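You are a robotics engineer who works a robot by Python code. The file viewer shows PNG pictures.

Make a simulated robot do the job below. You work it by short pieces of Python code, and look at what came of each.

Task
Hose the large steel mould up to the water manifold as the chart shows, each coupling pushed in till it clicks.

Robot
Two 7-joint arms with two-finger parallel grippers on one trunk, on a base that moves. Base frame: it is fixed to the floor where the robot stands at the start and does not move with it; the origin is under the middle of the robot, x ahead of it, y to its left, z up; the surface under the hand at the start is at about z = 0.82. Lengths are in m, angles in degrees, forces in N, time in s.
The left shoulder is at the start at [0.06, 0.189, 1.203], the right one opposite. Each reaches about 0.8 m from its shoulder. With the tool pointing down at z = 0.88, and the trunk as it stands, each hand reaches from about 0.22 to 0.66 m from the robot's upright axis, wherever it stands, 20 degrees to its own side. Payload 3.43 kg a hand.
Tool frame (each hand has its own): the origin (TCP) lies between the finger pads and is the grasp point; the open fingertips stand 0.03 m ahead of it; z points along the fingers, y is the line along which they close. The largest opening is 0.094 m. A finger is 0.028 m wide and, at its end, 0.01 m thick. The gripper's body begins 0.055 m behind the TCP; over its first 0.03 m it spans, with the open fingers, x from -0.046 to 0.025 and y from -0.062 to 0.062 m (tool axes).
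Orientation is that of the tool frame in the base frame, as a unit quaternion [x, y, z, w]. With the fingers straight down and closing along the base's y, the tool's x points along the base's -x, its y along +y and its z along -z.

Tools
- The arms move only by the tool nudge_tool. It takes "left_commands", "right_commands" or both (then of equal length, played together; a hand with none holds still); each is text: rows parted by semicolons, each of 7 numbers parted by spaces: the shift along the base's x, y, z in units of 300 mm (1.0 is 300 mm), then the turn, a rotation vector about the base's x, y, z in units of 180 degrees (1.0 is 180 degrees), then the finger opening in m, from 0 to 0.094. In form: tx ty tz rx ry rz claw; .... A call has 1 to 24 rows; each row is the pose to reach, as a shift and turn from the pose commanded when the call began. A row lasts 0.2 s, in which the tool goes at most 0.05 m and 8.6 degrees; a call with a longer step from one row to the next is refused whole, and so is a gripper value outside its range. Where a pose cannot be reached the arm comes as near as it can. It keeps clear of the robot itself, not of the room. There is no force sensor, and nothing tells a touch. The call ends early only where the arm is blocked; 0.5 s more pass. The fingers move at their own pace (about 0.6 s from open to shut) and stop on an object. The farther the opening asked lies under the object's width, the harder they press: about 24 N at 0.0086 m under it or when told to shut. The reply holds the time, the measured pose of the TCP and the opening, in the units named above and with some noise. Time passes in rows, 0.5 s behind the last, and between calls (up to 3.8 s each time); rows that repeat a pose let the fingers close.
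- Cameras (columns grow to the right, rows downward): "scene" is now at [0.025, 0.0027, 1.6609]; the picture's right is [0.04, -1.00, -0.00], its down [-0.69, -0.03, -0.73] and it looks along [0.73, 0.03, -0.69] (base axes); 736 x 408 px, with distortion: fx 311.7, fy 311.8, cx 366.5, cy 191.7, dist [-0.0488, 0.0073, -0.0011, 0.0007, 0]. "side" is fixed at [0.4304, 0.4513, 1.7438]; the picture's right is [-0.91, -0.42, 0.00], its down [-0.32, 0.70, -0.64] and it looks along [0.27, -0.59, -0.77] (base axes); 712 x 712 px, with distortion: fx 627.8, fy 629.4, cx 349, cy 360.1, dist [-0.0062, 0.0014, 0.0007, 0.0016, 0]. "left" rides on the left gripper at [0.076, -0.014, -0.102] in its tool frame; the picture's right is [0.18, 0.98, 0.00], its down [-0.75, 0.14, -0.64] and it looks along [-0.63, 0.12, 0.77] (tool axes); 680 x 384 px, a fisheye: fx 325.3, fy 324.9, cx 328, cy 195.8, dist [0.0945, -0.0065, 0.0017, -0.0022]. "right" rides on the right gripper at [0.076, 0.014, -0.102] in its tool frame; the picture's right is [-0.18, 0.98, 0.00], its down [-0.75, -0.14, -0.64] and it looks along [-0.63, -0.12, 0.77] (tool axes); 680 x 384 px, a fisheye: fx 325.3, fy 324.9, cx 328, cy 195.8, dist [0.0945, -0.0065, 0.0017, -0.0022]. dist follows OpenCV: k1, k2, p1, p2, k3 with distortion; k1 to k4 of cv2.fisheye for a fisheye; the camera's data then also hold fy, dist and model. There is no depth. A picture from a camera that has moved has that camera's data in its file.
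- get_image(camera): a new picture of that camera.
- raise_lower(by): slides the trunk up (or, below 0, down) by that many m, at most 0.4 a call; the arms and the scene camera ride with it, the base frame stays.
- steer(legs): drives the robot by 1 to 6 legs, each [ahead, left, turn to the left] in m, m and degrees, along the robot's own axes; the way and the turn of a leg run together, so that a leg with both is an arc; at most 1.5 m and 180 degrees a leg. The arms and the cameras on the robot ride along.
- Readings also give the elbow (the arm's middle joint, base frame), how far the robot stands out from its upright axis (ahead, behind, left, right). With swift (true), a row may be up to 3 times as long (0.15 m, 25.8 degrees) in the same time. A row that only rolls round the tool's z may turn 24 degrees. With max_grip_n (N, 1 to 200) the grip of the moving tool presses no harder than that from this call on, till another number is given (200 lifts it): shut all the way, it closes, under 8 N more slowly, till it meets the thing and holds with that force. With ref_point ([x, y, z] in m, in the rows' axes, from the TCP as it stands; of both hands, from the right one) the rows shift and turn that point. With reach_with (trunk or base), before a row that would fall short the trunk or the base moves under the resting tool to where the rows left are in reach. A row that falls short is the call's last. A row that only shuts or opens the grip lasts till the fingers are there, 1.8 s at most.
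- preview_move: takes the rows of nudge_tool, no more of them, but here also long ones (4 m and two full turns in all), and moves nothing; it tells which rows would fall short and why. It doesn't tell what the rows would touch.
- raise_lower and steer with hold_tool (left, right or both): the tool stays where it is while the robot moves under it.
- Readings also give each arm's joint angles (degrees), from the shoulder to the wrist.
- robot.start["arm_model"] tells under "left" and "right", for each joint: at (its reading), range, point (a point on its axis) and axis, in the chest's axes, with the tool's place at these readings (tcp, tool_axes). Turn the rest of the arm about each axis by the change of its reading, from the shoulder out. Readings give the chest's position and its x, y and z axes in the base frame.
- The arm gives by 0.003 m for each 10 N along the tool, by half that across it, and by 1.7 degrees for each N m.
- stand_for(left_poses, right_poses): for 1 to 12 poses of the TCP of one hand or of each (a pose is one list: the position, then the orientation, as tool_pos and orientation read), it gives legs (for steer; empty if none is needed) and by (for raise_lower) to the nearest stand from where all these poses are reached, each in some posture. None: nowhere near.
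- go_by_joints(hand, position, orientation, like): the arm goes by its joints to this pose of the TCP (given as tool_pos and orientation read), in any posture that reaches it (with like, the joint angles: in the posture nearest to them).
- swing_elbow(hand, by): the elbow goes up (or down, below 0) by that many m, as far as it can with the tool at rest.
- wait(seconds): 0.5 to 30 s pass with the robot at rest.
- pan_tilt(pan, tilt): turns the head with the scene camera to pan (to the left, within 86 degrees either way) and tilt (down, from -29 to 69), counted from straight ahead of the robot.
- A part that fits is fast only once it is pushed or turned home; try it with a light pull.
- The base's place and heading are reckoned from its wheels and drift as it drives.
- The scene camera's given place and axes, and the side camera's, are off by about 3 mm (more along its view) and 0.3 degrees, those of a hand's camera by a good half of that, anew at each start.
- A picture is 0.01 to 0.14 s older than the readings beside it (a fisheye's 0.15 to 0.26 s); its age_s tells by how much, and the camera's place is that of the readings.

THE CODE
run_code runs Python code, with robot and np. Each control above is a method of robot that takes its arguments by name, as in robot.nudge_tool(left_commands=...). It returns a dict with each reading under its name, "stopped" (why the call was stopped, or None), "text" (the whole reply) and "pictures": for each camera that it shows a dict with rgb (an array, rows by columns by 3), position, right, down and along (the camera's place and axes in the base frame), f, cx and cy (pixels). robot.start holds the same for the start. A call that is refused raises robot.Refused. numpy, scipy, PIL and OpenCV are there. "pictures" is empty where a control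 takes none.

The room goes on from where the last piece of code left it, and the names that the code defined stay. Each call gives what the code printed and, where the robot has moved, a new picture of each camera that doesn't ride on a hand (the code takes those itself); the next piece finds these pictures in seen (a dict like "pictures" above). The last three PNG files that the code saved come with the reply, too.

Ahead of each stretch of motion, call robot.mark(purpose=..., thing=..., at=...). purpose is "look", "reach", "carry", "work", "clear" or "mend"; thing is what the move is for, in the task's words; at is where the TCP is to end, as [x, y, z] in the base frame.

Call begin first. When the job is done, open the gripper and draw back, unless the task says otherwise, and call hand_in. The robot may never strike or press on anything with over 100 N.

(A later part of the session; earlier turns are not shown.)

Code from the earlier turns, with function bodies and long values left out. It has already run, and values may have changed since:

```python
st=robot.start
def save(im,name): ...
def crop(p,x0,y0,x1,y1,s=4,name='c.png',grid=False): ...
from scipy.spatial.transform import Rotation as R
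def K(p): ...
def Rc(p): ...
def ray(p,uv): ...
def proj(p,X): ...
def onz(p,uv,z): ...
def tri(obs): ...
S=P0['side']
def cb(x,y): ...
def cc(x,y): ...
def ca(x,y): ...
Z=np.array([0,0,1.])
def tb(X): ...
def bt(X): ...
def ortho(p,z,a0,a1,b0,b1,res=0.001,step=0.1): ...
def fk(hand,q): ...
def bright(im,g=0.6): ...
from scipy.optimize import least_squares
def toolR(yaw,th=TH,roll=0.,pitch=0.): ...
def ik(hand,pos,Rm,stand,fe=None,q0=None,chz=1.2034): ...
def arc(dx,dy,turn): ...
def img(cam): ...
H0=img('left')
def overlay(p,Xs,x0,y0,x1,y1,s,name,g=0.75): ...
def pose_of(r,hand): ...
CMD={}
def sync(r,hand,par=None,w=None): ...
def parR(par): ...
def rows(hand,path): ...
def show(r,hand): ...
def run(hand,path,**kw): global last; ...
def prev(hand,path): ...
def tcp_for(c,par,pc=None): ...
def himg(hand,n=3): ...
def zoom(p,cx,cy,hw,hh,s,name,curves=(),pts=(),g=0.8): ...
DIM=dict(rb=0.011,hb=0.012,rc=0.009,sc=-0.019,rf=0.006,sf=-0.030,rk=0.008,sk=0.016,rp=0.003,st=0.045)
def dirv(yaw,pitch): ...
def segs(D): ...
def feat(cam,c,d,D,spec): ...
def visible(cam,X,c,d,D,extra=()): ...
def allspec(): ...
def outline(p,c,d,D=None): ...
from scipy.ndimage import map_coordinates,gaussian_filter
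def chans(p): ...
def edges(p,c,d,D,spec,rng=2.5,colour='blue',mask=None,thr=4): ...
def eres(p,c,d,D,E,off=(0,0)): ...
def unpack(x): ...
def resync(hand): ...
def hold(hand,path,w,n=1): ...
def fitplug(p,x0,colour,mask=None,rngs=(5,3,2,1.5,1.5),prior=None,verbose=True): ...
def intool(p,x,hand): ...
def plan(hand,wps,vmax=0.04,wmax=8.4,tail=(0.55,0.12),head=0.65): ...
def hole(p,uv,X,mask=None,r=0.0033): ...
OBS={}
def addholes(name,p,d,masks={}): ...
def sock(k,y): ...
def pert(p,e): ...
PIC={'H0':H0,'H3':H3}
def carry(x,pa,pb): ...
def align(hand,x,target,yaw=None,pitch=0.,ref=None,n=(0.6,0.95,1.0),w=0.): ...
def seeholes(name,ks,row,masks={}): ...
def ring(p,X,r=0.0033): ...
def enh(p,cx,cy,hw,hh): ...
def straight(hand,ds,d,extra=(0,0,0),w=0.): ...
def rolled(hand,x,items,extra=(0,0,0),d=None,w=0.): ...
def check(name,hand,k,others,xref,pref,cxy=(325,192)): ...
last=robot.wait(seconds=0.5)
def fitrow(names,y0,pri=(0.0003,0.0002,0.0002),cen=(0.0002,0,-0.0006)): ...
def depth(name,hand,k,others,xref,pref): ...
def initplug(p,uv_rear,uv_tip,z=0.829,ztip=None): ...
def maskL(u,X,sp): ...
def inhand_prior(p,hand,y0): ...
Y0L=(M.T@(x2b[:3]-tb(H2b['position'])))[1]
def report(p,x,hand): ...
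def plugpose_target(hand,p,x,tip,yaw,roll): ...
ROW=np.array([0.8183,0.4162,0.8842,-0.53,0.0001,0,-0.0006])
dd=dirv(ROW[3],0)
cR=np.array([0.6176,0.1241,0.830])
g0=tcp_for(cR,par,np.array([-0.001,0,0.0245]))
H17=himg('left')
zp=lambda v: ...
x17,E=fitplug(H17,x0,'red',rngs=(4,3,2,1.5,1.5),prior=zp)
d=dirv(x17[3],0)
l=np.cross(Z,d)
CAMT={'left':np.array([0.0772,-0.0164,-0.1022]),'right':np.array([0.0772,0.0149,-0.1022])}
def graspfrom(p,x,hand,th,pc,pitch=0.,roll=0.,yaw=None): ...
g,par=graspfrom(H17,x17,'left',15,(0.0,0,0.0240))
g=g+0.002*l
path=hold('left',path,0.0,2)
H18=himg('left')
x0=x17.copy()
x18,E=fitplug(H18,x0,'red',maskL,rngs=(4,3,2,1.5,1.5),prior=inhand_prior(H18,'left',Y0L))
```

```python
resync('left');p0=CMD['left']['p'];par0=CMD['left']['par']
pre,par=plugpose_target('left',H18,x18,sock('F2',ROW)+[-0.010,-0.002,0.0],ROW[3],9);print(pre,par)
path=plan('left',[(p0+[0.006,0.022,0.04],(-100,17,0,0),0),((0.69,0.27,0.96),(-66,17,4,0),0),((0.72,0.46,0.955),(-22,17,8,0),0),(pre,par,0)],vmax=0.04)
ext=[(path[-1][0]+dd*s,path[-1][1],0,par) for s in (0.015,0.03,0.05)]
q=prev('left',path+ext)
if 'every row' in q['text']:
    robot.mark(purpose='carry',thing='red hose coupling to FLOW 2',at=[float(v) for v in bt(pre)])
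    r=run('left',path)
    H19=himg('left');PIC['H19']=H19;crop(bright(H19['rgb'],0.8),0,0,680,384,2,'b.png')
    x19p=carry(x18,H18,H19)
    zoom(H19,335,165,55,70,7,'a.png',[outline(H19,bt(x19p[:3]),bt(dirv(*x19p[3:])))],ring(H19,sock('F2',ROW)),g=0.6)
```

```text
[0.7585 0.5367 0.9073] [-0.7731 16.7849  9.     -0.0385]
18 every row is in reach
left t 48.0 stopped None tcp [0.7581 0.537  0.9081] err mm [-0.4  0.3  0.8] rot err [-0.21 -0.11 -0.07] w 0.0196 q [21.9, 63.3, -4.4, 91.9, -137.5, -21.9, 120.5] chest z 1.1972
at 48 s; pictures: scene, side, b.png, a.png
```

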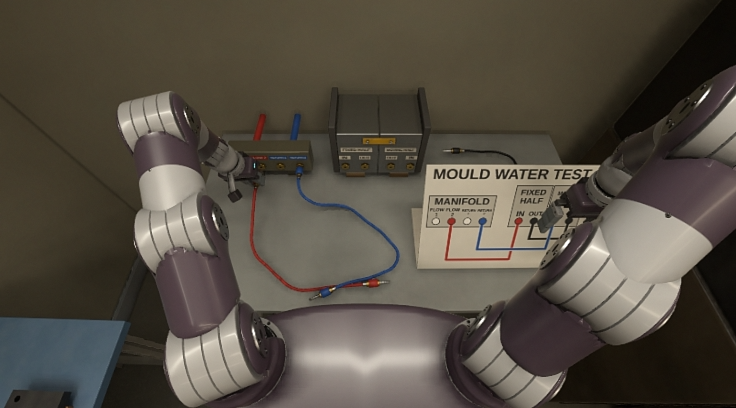

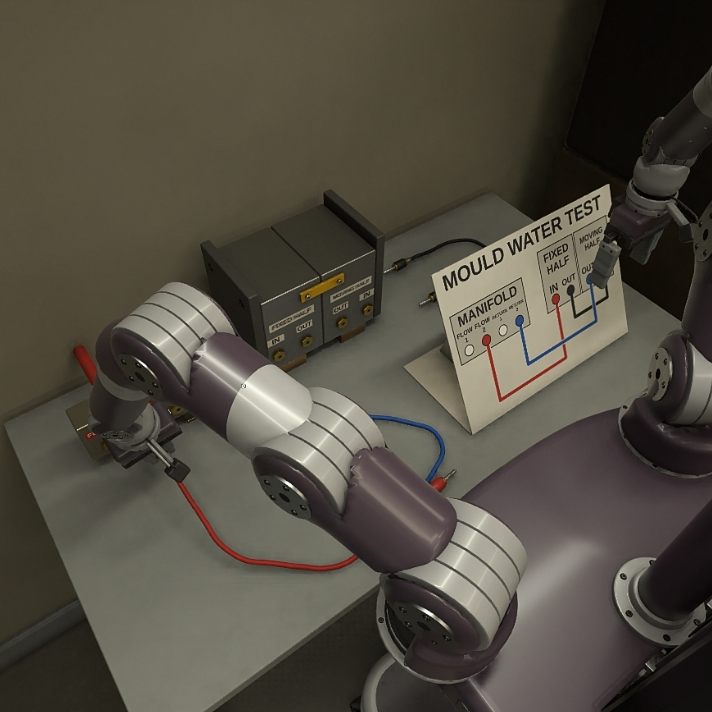

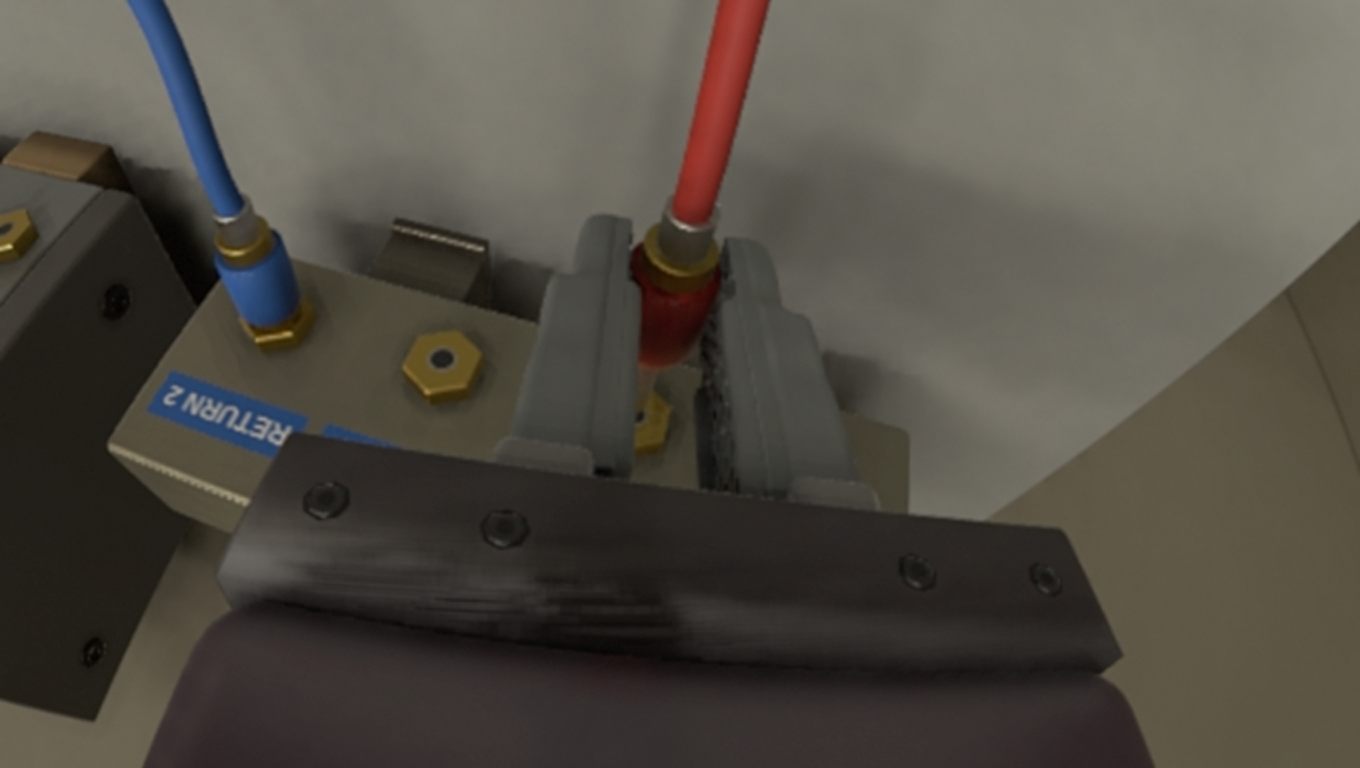

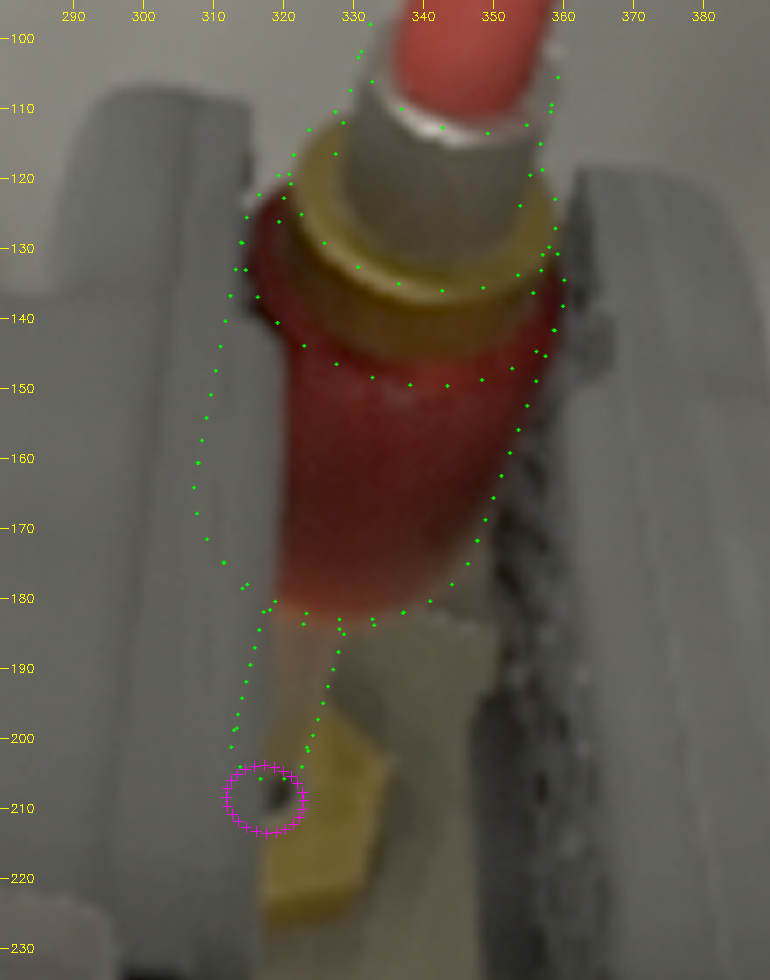

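```python
def fitrow1(name,y0,pos=0.0012):
    p=PIC[name]
    def f(y):
        r_=[]
        for k,uv in OBS[name].items(): r_+=list((proj(p,bt(sock(k,y)))-uv)/(0.2 if 20<uv[0]<660 else 0.5))
        return np.r_[r_,(y[:3]-y0[:3])/pos,(y[3]-y0[3])/0.15,(y[4:]-y0[4:])/0.0002]
    s=least_squares(f,y0,x_scale='jac');sd=np.sqrt(np.diag(np.linalg.inv(s.jac.T@s.jac)))
    print('row',s.x[:4],'sd',sd[:4],'rms',np.round(np.std(s.fun),2));return s.x
def check(name,hand,k,others,xref,pref,cxy=(325,197),p=None,masks={}):
    p=p or himg(hand);PIC[name]=p;OBS[name]={}
    for kk in others:
        X=bt(sock(kk,ROW));u=proj(p,X)
        if not(6<u[0]<674 and 6<u[1]<378): continue
        g=gaussian_filter(chans(p)[...,0],2.0);x0_,y0_=max(int(u[0])-6,0),int(u[1])-6
        sub=g[y0_:y0_+13,x0_:x0_+13];j=np.unravel_index(np.argmin(sub),sub.shape)
        c,rr,cu=hole(p,(x0_+j[1],y0_+j[0]),X,masks.get(kk))
        print(kk,c,round(rr*1000,2),'pred',u)
        if np.isfinite(c).all() and 0.0026<rr<0.0038: OBS[name][kk]=c
    y=fitrow1(name,ROW)
    x=carry(xref,pref,p);tip=x[:3]+DIM['st']*dirv(*x[3:]);dv=tip-sock(k,y)
    print('plug',x,'tip-sock mm',np.round(dv*1000,2))
    e=enh(p,cxy[0],cxy[1],22,25)
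    a=zoom(e,cxy[0],cxy[1],22,25,16,None,g=1)
    b=zoom(e,cxy[0],cxy[1],22,25,16,None,[outline(p,bt(x[:3]),bt(dirv(*x[3:])))],np.r_[ring(p,sock(k,y)),ring(p,sock(k,y),0.0045)],g=1)
    save(np.hstack([a,b]),'a.png');crop(bright(p['rgb'],0.8),0,0,680,384,2,'b.png')
    return p,x,y
H19,x19,y19=check('H19','left','F2',['R1','FI'],x18,H18,(325,203),p=H19)
s_=sock('R2',y19);xb,E=fitplug(H19,np.r_[s_-0.016*dd,ROW[3],0],'blue',lambda u,X,sp:sp[0]<3,rngs=(3,2,1.5));print('seated plug rel. socket',xb[:3]-s_)
zoom(H19,130,135,45,50,9,'c.png',[outline(H19,bt(s_-0.016*dd),bt(dd))],[e[1] for e in E]);
```

```text
R1 [220.6648 179.0174] 3.32 pred [221.8333 181.6108]
row [ 0.8173  0.4152  0.8833 -0.5143] sd [0.001  0.0004 0.0006 0.1496] rms 0.41
plug [ 0.7653  0.536   0.8852 -0.6339  0.1088] tip-sock mm [-8.6   0.3   1.97]
plug [0.8018 0.4144 0.8824 1.9147 2.9293] n 89 rms 0.62 sd [0.0011 0.0008 0.0006 0.5043 0.5099]
seated plug rel. socket [-0.0155 -0.0007 -0.0009]
at 48 s; pictures: a.png, b.png, c.png
```

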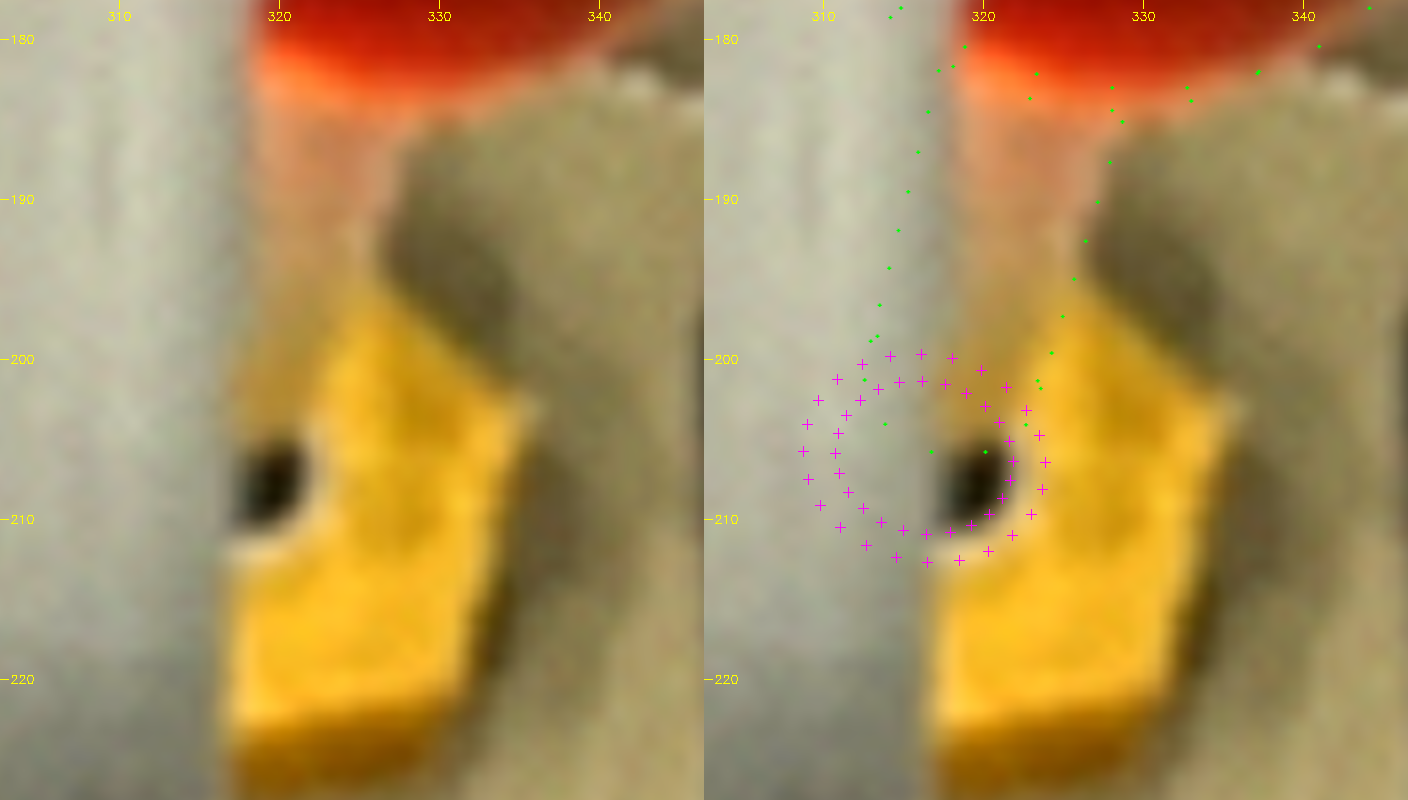

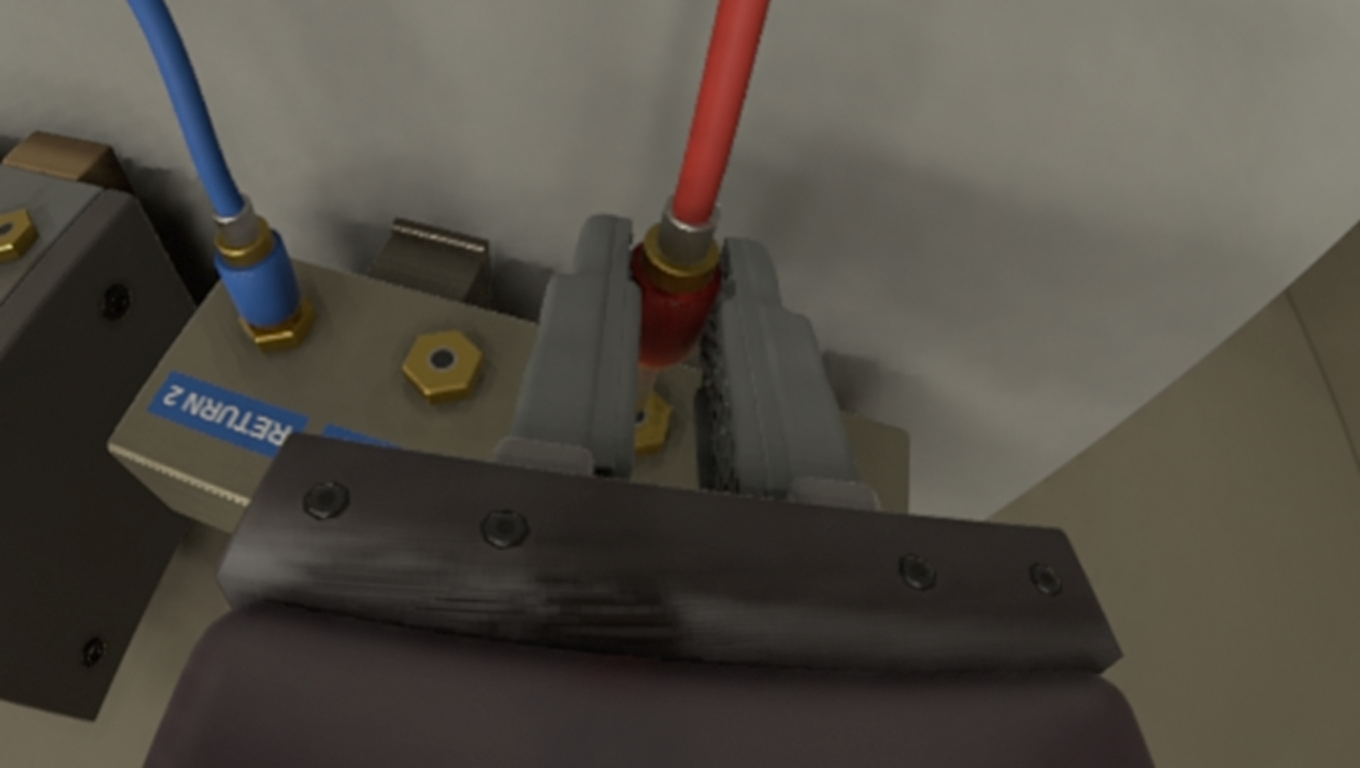

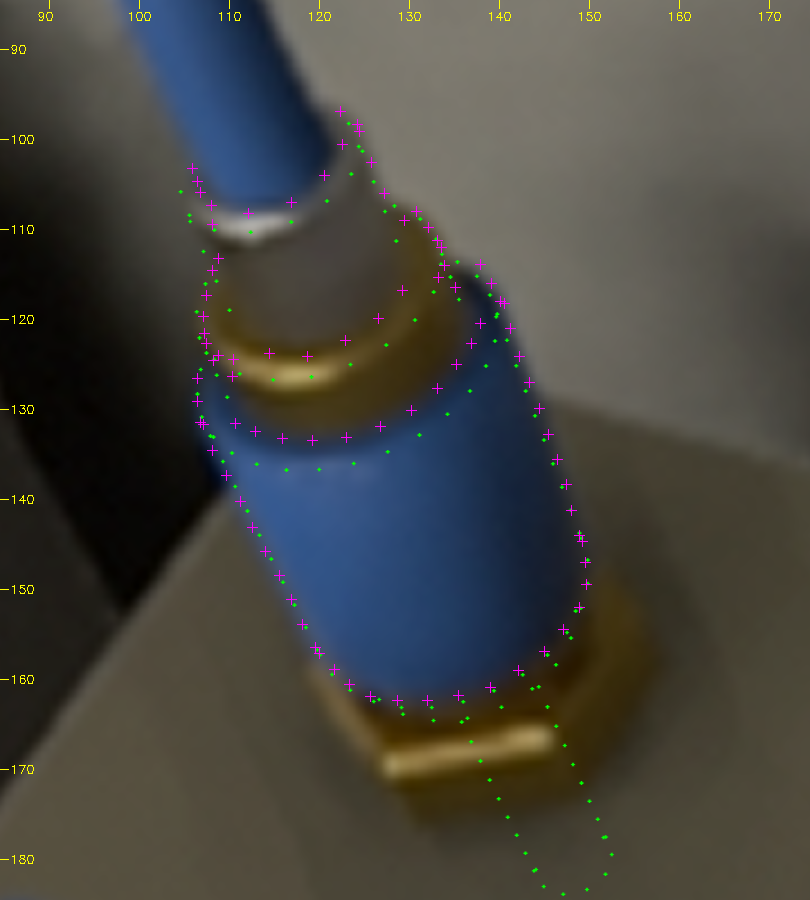

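```python
path=straight('left',[0.003,0.006,0.0085,0.011,0.014,0.017],dd,(0,-0.0003,-0.0011))
robot.mark(purpose='work',thing='red hose coupling into FLOW 2',at=[float(v) for v in bt(path[-1][0]+dd*0.02)])
r=run('left',path)
H20,x20,y20=check('H20','left','F2',['R1','F1'],x18,H18,(325,192))
```

```text
left t 50.0 stopped None tcp [0.7747 0.5353 0.9064] err mm [-0.8 -1.   0.2] rot err [-0.16  0.06  0.18] w 0.0196 q [21.2, 65.9, -5.8, 87.9, -142.0, -23.6, 126.4] chest z 1.1972
R1 [216.2708 165.105 ] 3.34 pred [216.7778 167.3709]
F1 [425.9863 223.753 ] 1.27 pred [422.8248 225.0979]
row [ 0.8175  0.4156  0.8834 -0.5171] sd [0.0009 0.0004 0.0006 0.1495] rms 0.31
plug [ 0.7818  0.5359  0.8832 -0.3025  0.0567] tip-sock mm [ 7.67  0.08 -0.17]
at 50 s; pictures: scene, side, a.png, b.png
```

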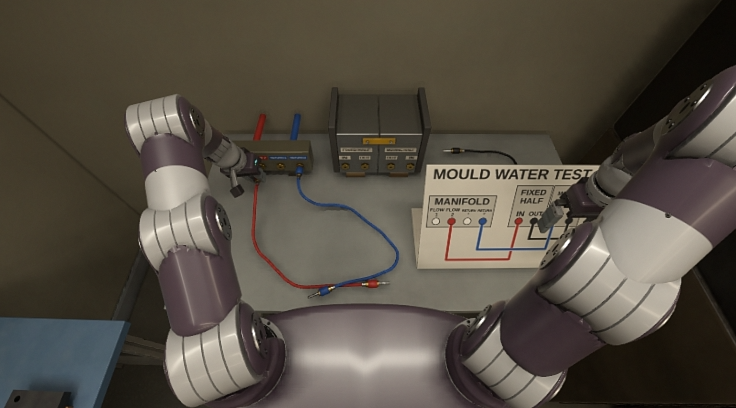

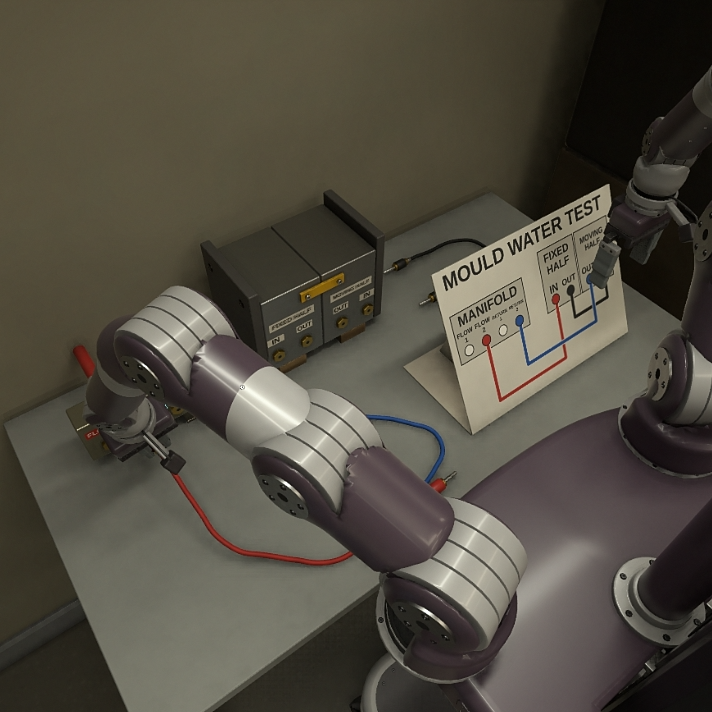

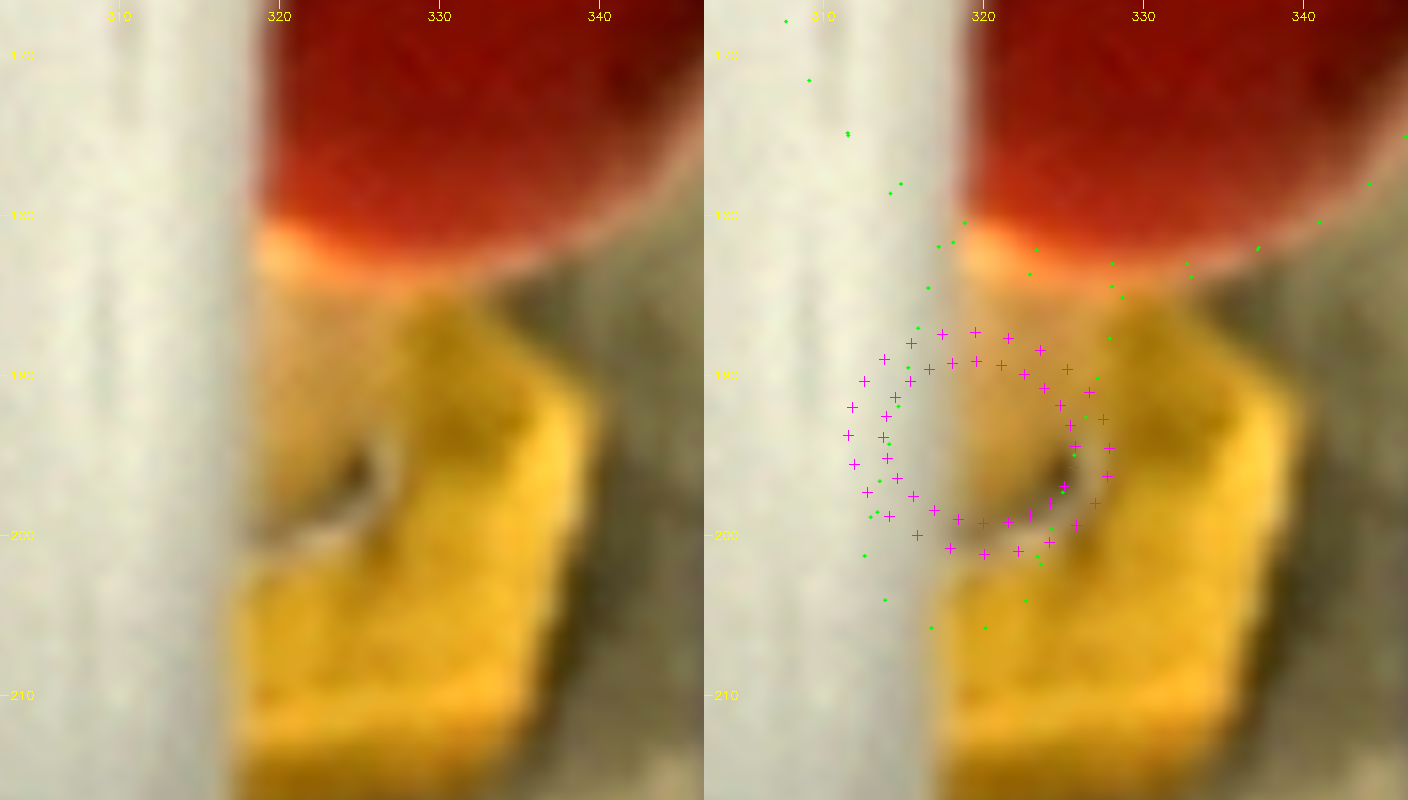

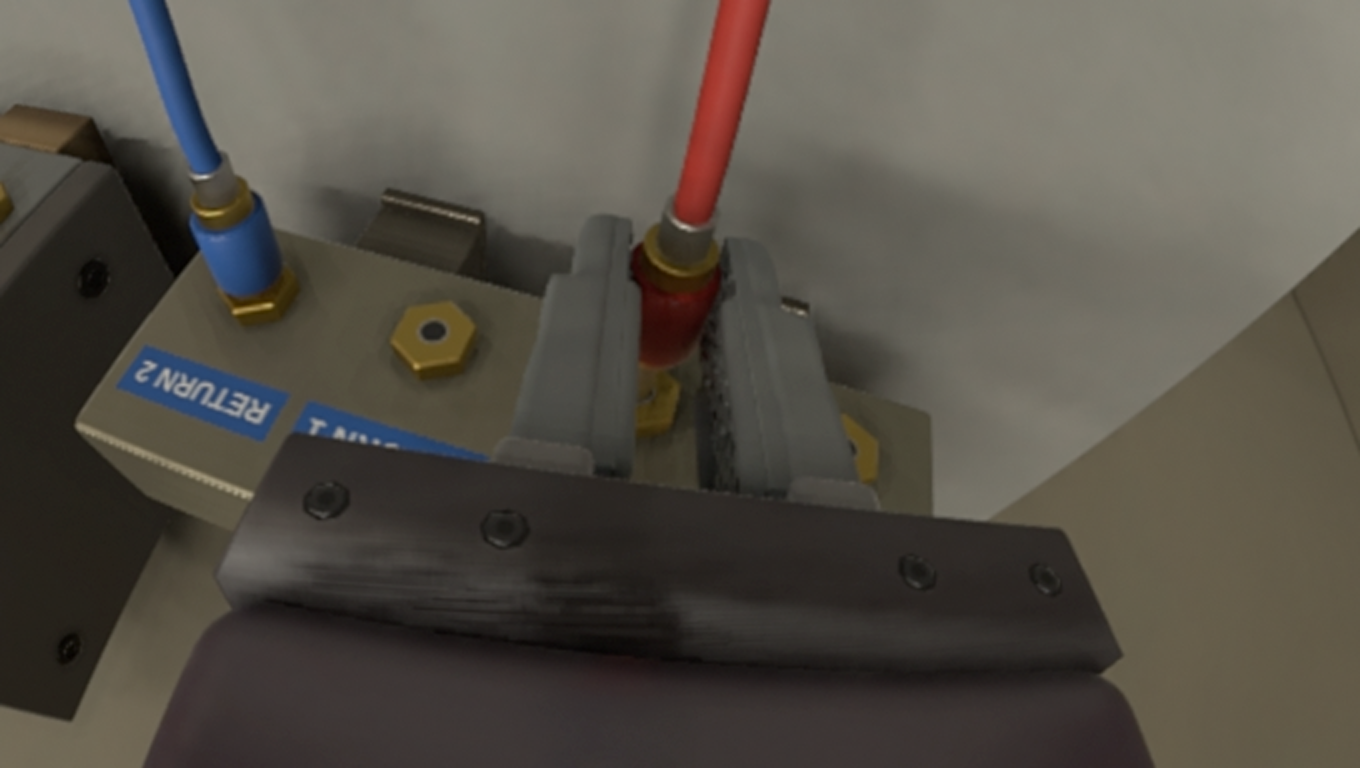

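```python
def home(hand,k,others,xref,pref,din,tag,thing,over=0.0095):
    tot=0.029-din+over
    ds=[s for s in np.arange(0.005,tot-0.005,0.005)]+[tot-0.003,tot-0.001,tot]
    path=straight(hand,ds,dd,(0,0,0.0005))
    q=prev(hand,path);assert 'every row' in q['text']
    robot.mark(purpose='work',thing=thing,at=[float(v) for v in bt(path[-1][0]-dd*over)])
    run(hand,path)
    return check(tag,hand,k,others,xref,pref,(330,175))
def pull(hand,k,others,xref,pref,tag,thing,base=-0.0008):
    lag=(CMD[hand]['p']-pose_of(last,hand)[0])@dd+base;print('lag',lag)
    robot.mark(purpose='work',thing='light pull on '+thing,at=[float(v) for v in bt(pose_of(last,hand)[0])])
    run(hand,straight(hand,[-lag*0.55,-lag-0.001,-lag-0.004,-lag-0.005],dd))
    return check(tag,hand,k,others,xref,pref,(330,175))
H21,x21,y21=home('left','F2',['R1','F1'],x18,H18,0.0077,'H21','red hose coupling into FLOW 2')
```

```text
8 every row is in reach
left t 51.7 stopped None tcp [0.796  0.5367 0.906 ] err mm [-10.3   0.6  -0.7] rot err [-0.09  1.15  0.13] w 0.0196 q [19.8, 70.8, -8.2, 79.6, -151.3, -29.0, 137.6] chest z 1.1979
R1 [212.2461 140.117 ] 3.36 pred [211.6472 140.6826]
F1 [439.9379 205.0231] 3.43 pred [439.8554 205.0517]
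row [ 0.818   0.4164  0.8839 -0.6892] sd [0.0002 0.0001 0.0001 0.0866] rms 0.4
plug [ 0.804   0.536   0.8833 -0.1871 -1.0911] tip-sock mm [28.98 -0.49 -1.46]
at 52 s; pictures: scene, side, a.png, b.png
```

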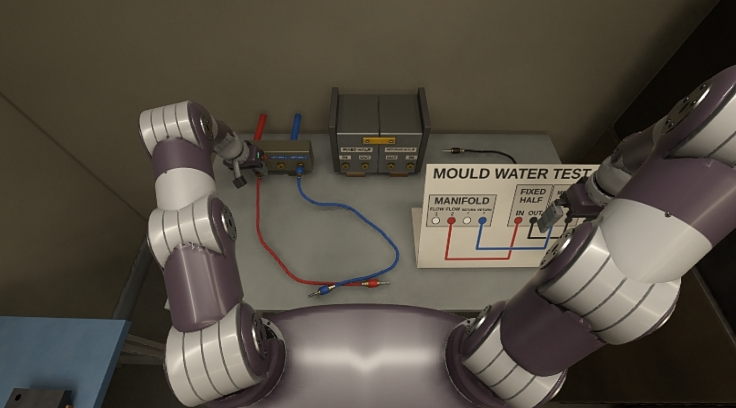

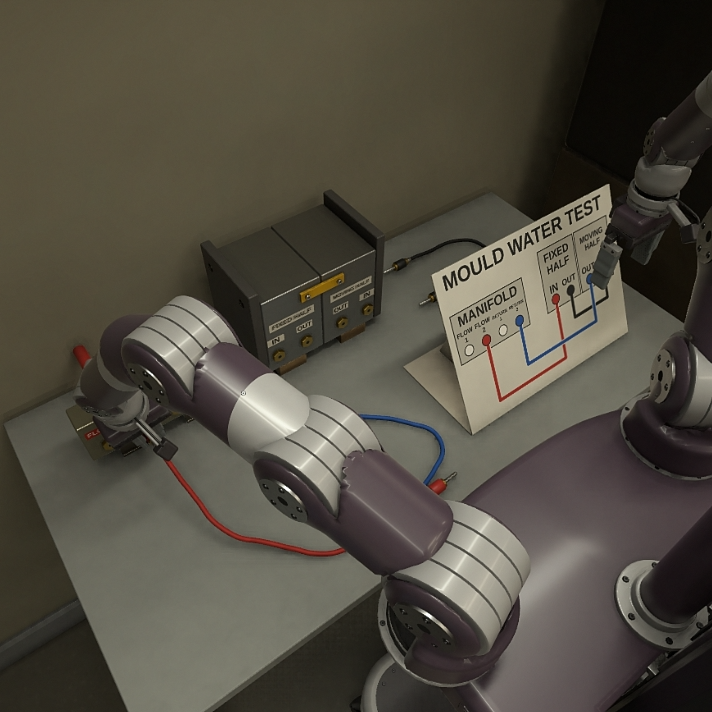

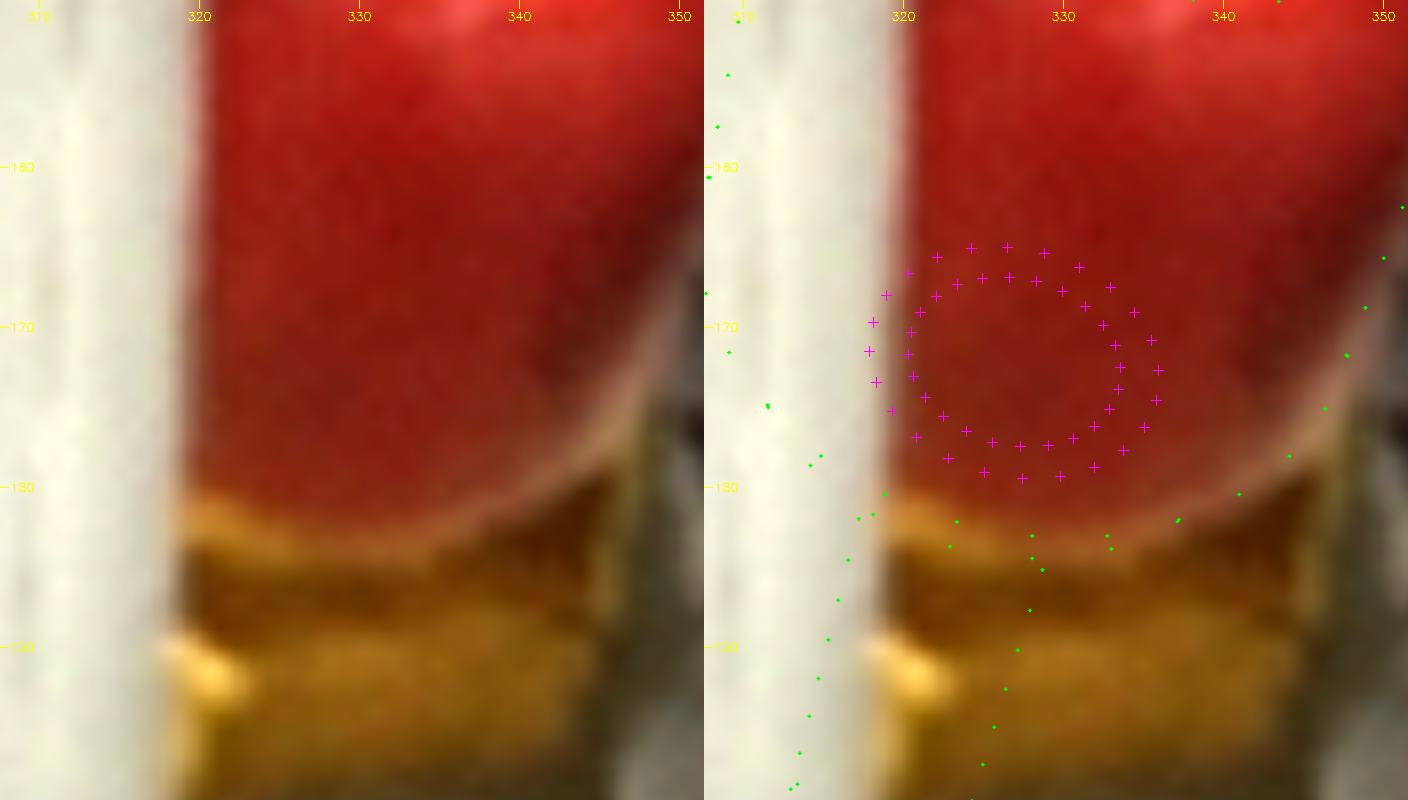

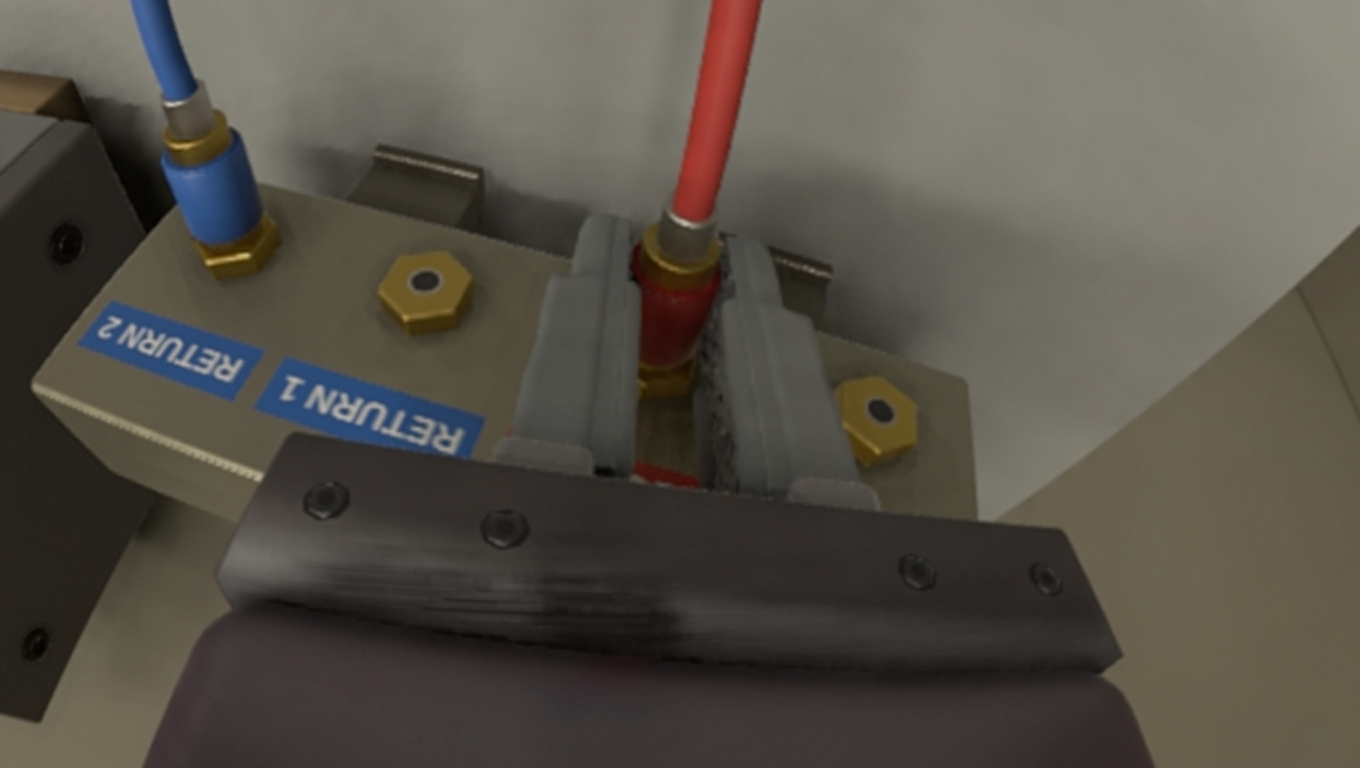

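```python
H22,x22,y22=pull('left','F2',['R1','F1'],x18,H18,'H22','the red coupling in FLOW 2')
Cx=himg('scene');Sx=himg('side')
save(ortho(Cx,0.829,0.38,0.9,-0.05,0.6,res=0.0005,step=0.05),'b.png')
```

```text
lag 0.00951493850159326
left t 52.7 stopped None tcp [0.7954 0.5366 0.9056] err mm [ 3.7  0.4 -1.1] rot err [0.16 0.14 0.22] w 0.0196 q [20.2, 68.9, -7.2, 82.4, -147.4, -26.3, 133.2] chest z 1.1976
R1 [212.1147 140.1443] 3.35 pred [215.0508 140.4955]
F1 [439.824  204.8364] 3.4 pred [443.636  204.5855]
row [ 0.8185  0.4145  0.8842 -0.7657] sd [0.0002 0.0001 0.0001 0.0878] rms 0.67
plug [ 0.8046  0.5342  0.8834 -0.258  -0.095 ] tip-sock mm [28.99 -0.48 -0.92]
at 53 s; pictures: scene, side, a.png, b.png
```

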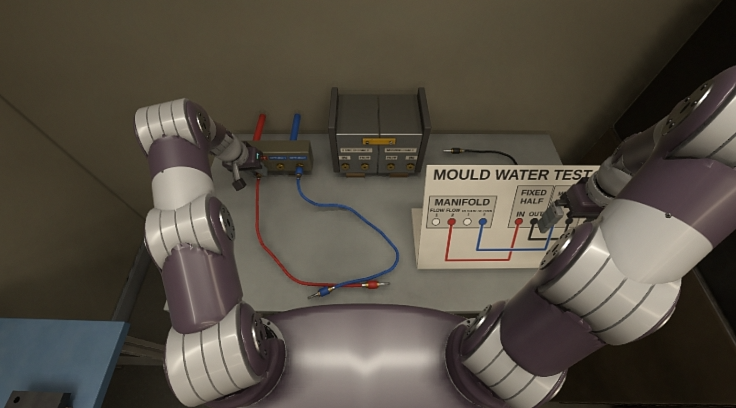

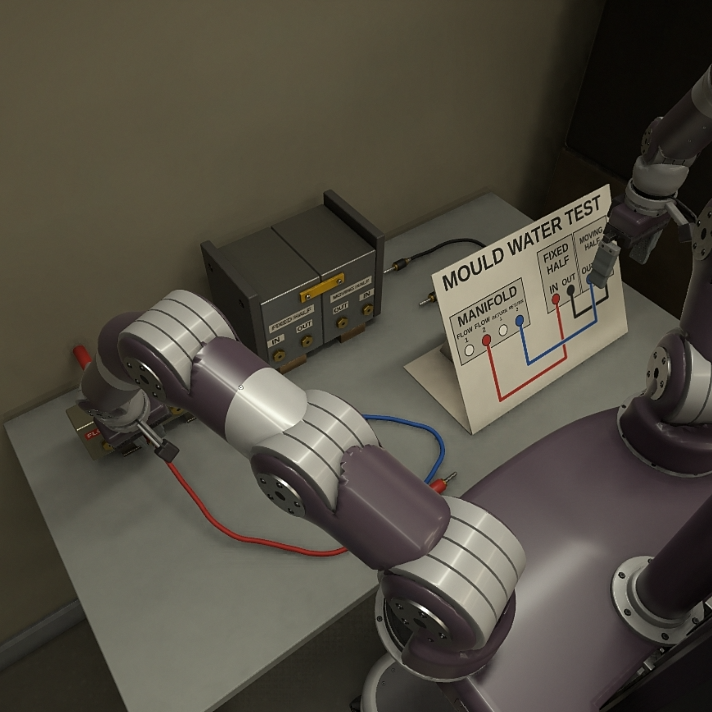

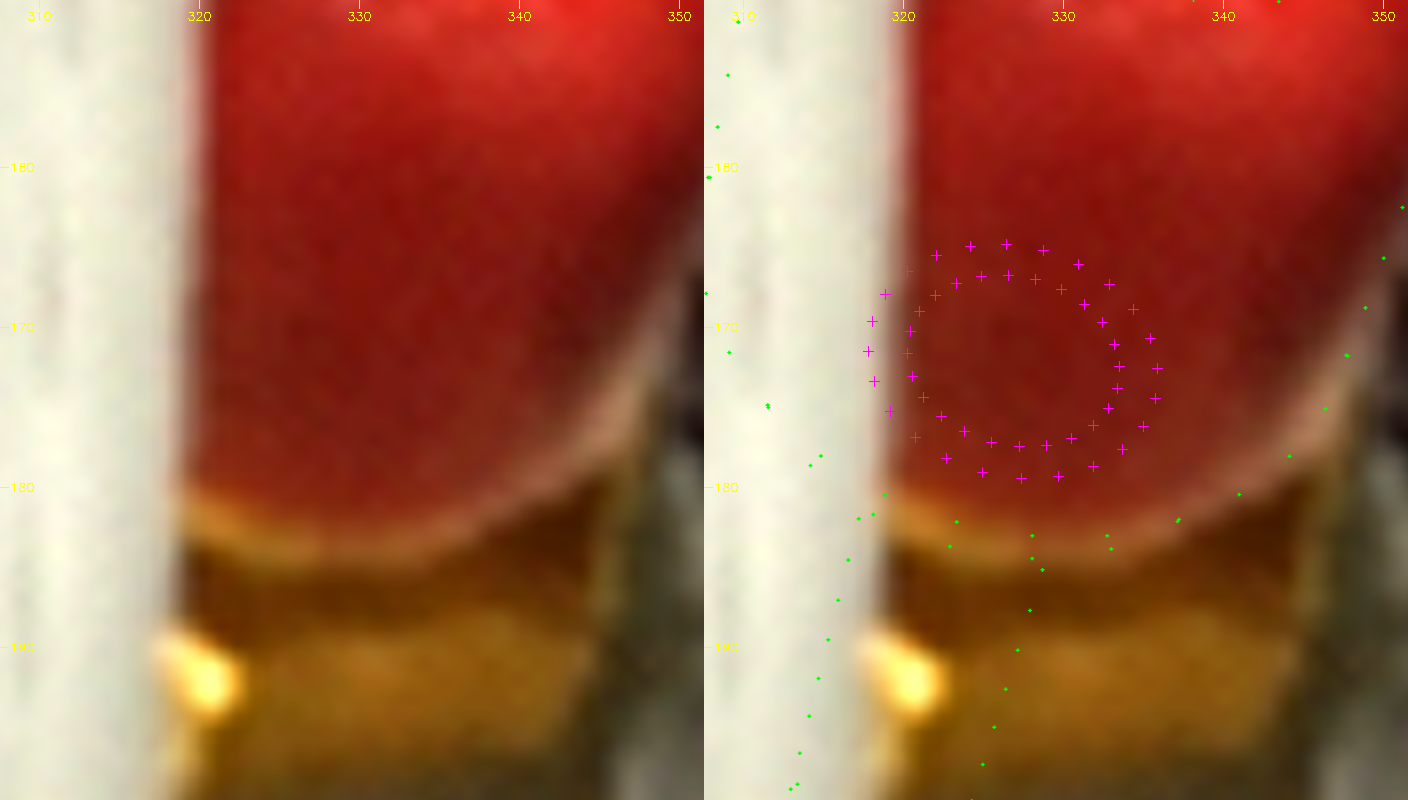

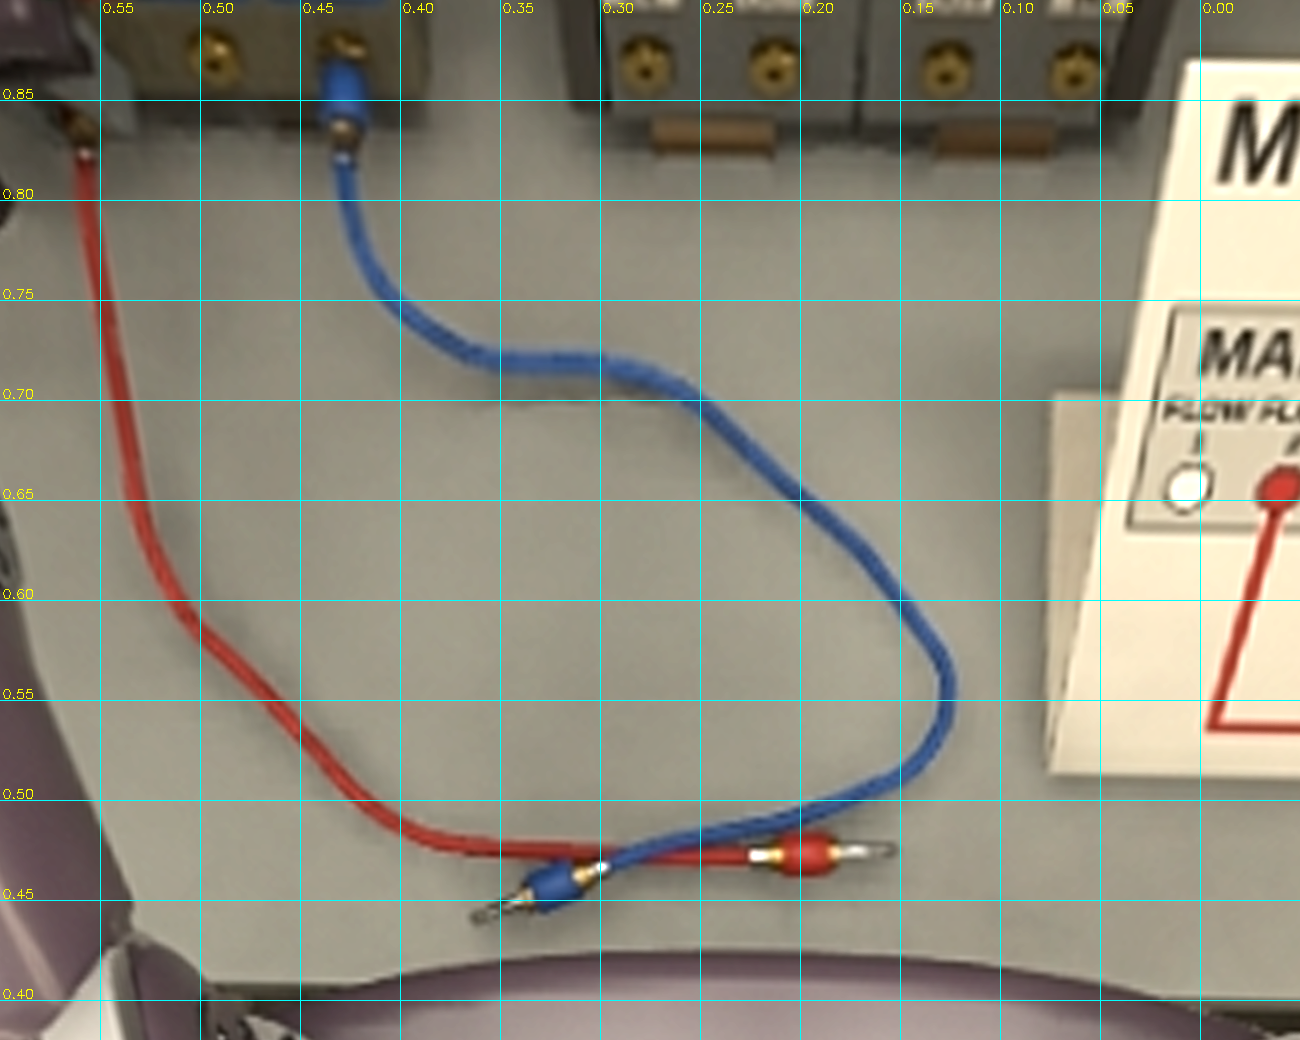

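```python
def toolpts(r,hand,P):
    return np.array(r[hand+'_tool_pos'])+np.array(P)@R.from_quat(r[hand+'_orientation']).as_matrix().T
def boxpts(x0,x1,y0,y1,z0,z1,n=8):
    P=[]
    for t in np.linspace(0,1,n):
        for y in(y0,y1):
            for z in(z0,z1):P.append([x0+(x1-x0)*t,y,z])
        for x in(x0,x1):
            for z in(z0,z1):P.append([x,y0+(y1-y0)*t,z])
            for y in(y0,y1):P.append([x,y,z0+(z1-z0)*t])
    return np.array(P)
B=boxpts(-0.046,-0.03,-0.025,0.025,-0.115,-0.08)
Fg=np.r_[boxpts(-0.014,0.014,0.047,0.057,0.0,0.03,4)]
a=zoom(S,650,245,45,70,7,None,[proj(S,toolpts(st,'right',B)),proj(S,toolpts(st,'right',Fg))],g=0.5)
b=zoom(S,390,615,45,70,7,None,[proj(S,toolpts(st,'left',B)),proj(S,toolpts(st,'left',Fg))],g=0.5)
save(np.hstack([a,b]),'a.png')
X,e=tri([(H0,(34,253.5)),(S,cb(1033,468))]);print('bolt',tb(X),e)
X,e=tri([(H0,(51.5,251.5)),(S,cb(1006,491))]);print('strap corner',tb(X),e)
def ona(p,uv,a):
    o=tb(p['position']);d=tb(ray(p,uv));return o+d*(a-o[0])/d[0]
print('bolts',ona(S,cb(1033,468),0.822),ona(S,cb(1160,405),0.822),'strap',ona(S,cb(1003,456),0.826),ona(S,cb(1175,404),0.826),'sock',ona(S,cb(1171,574),0.822))
print('H0 bolt',ona(H0,(34,253.5),0.818),ona(H0,(34,253.5),0.822))
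zoom(H0,45,250,45,35,12,'b.png');
```

```text
bolt [0.823  0.2048 0.9895] [array([0.3, 0.6]), array([0.3, 0.2])]
strap corner [0.8253 0.2179 0.9817] [array([0.2, 0.3]), array([0.2, 0.1])]
bolts [0.822  0.206  0.9914] [0.822  0.1392 0.9915] strap [0.826  0.2179 1.0021] [0.826  0.1283 0.9832] sock [0.822  0.1344 0.8812]
H0 bolt [0.818  0.2089 0.9921] [0.822  0.205  0.9896]
at 53 s; pictures: a.png, b.png
```

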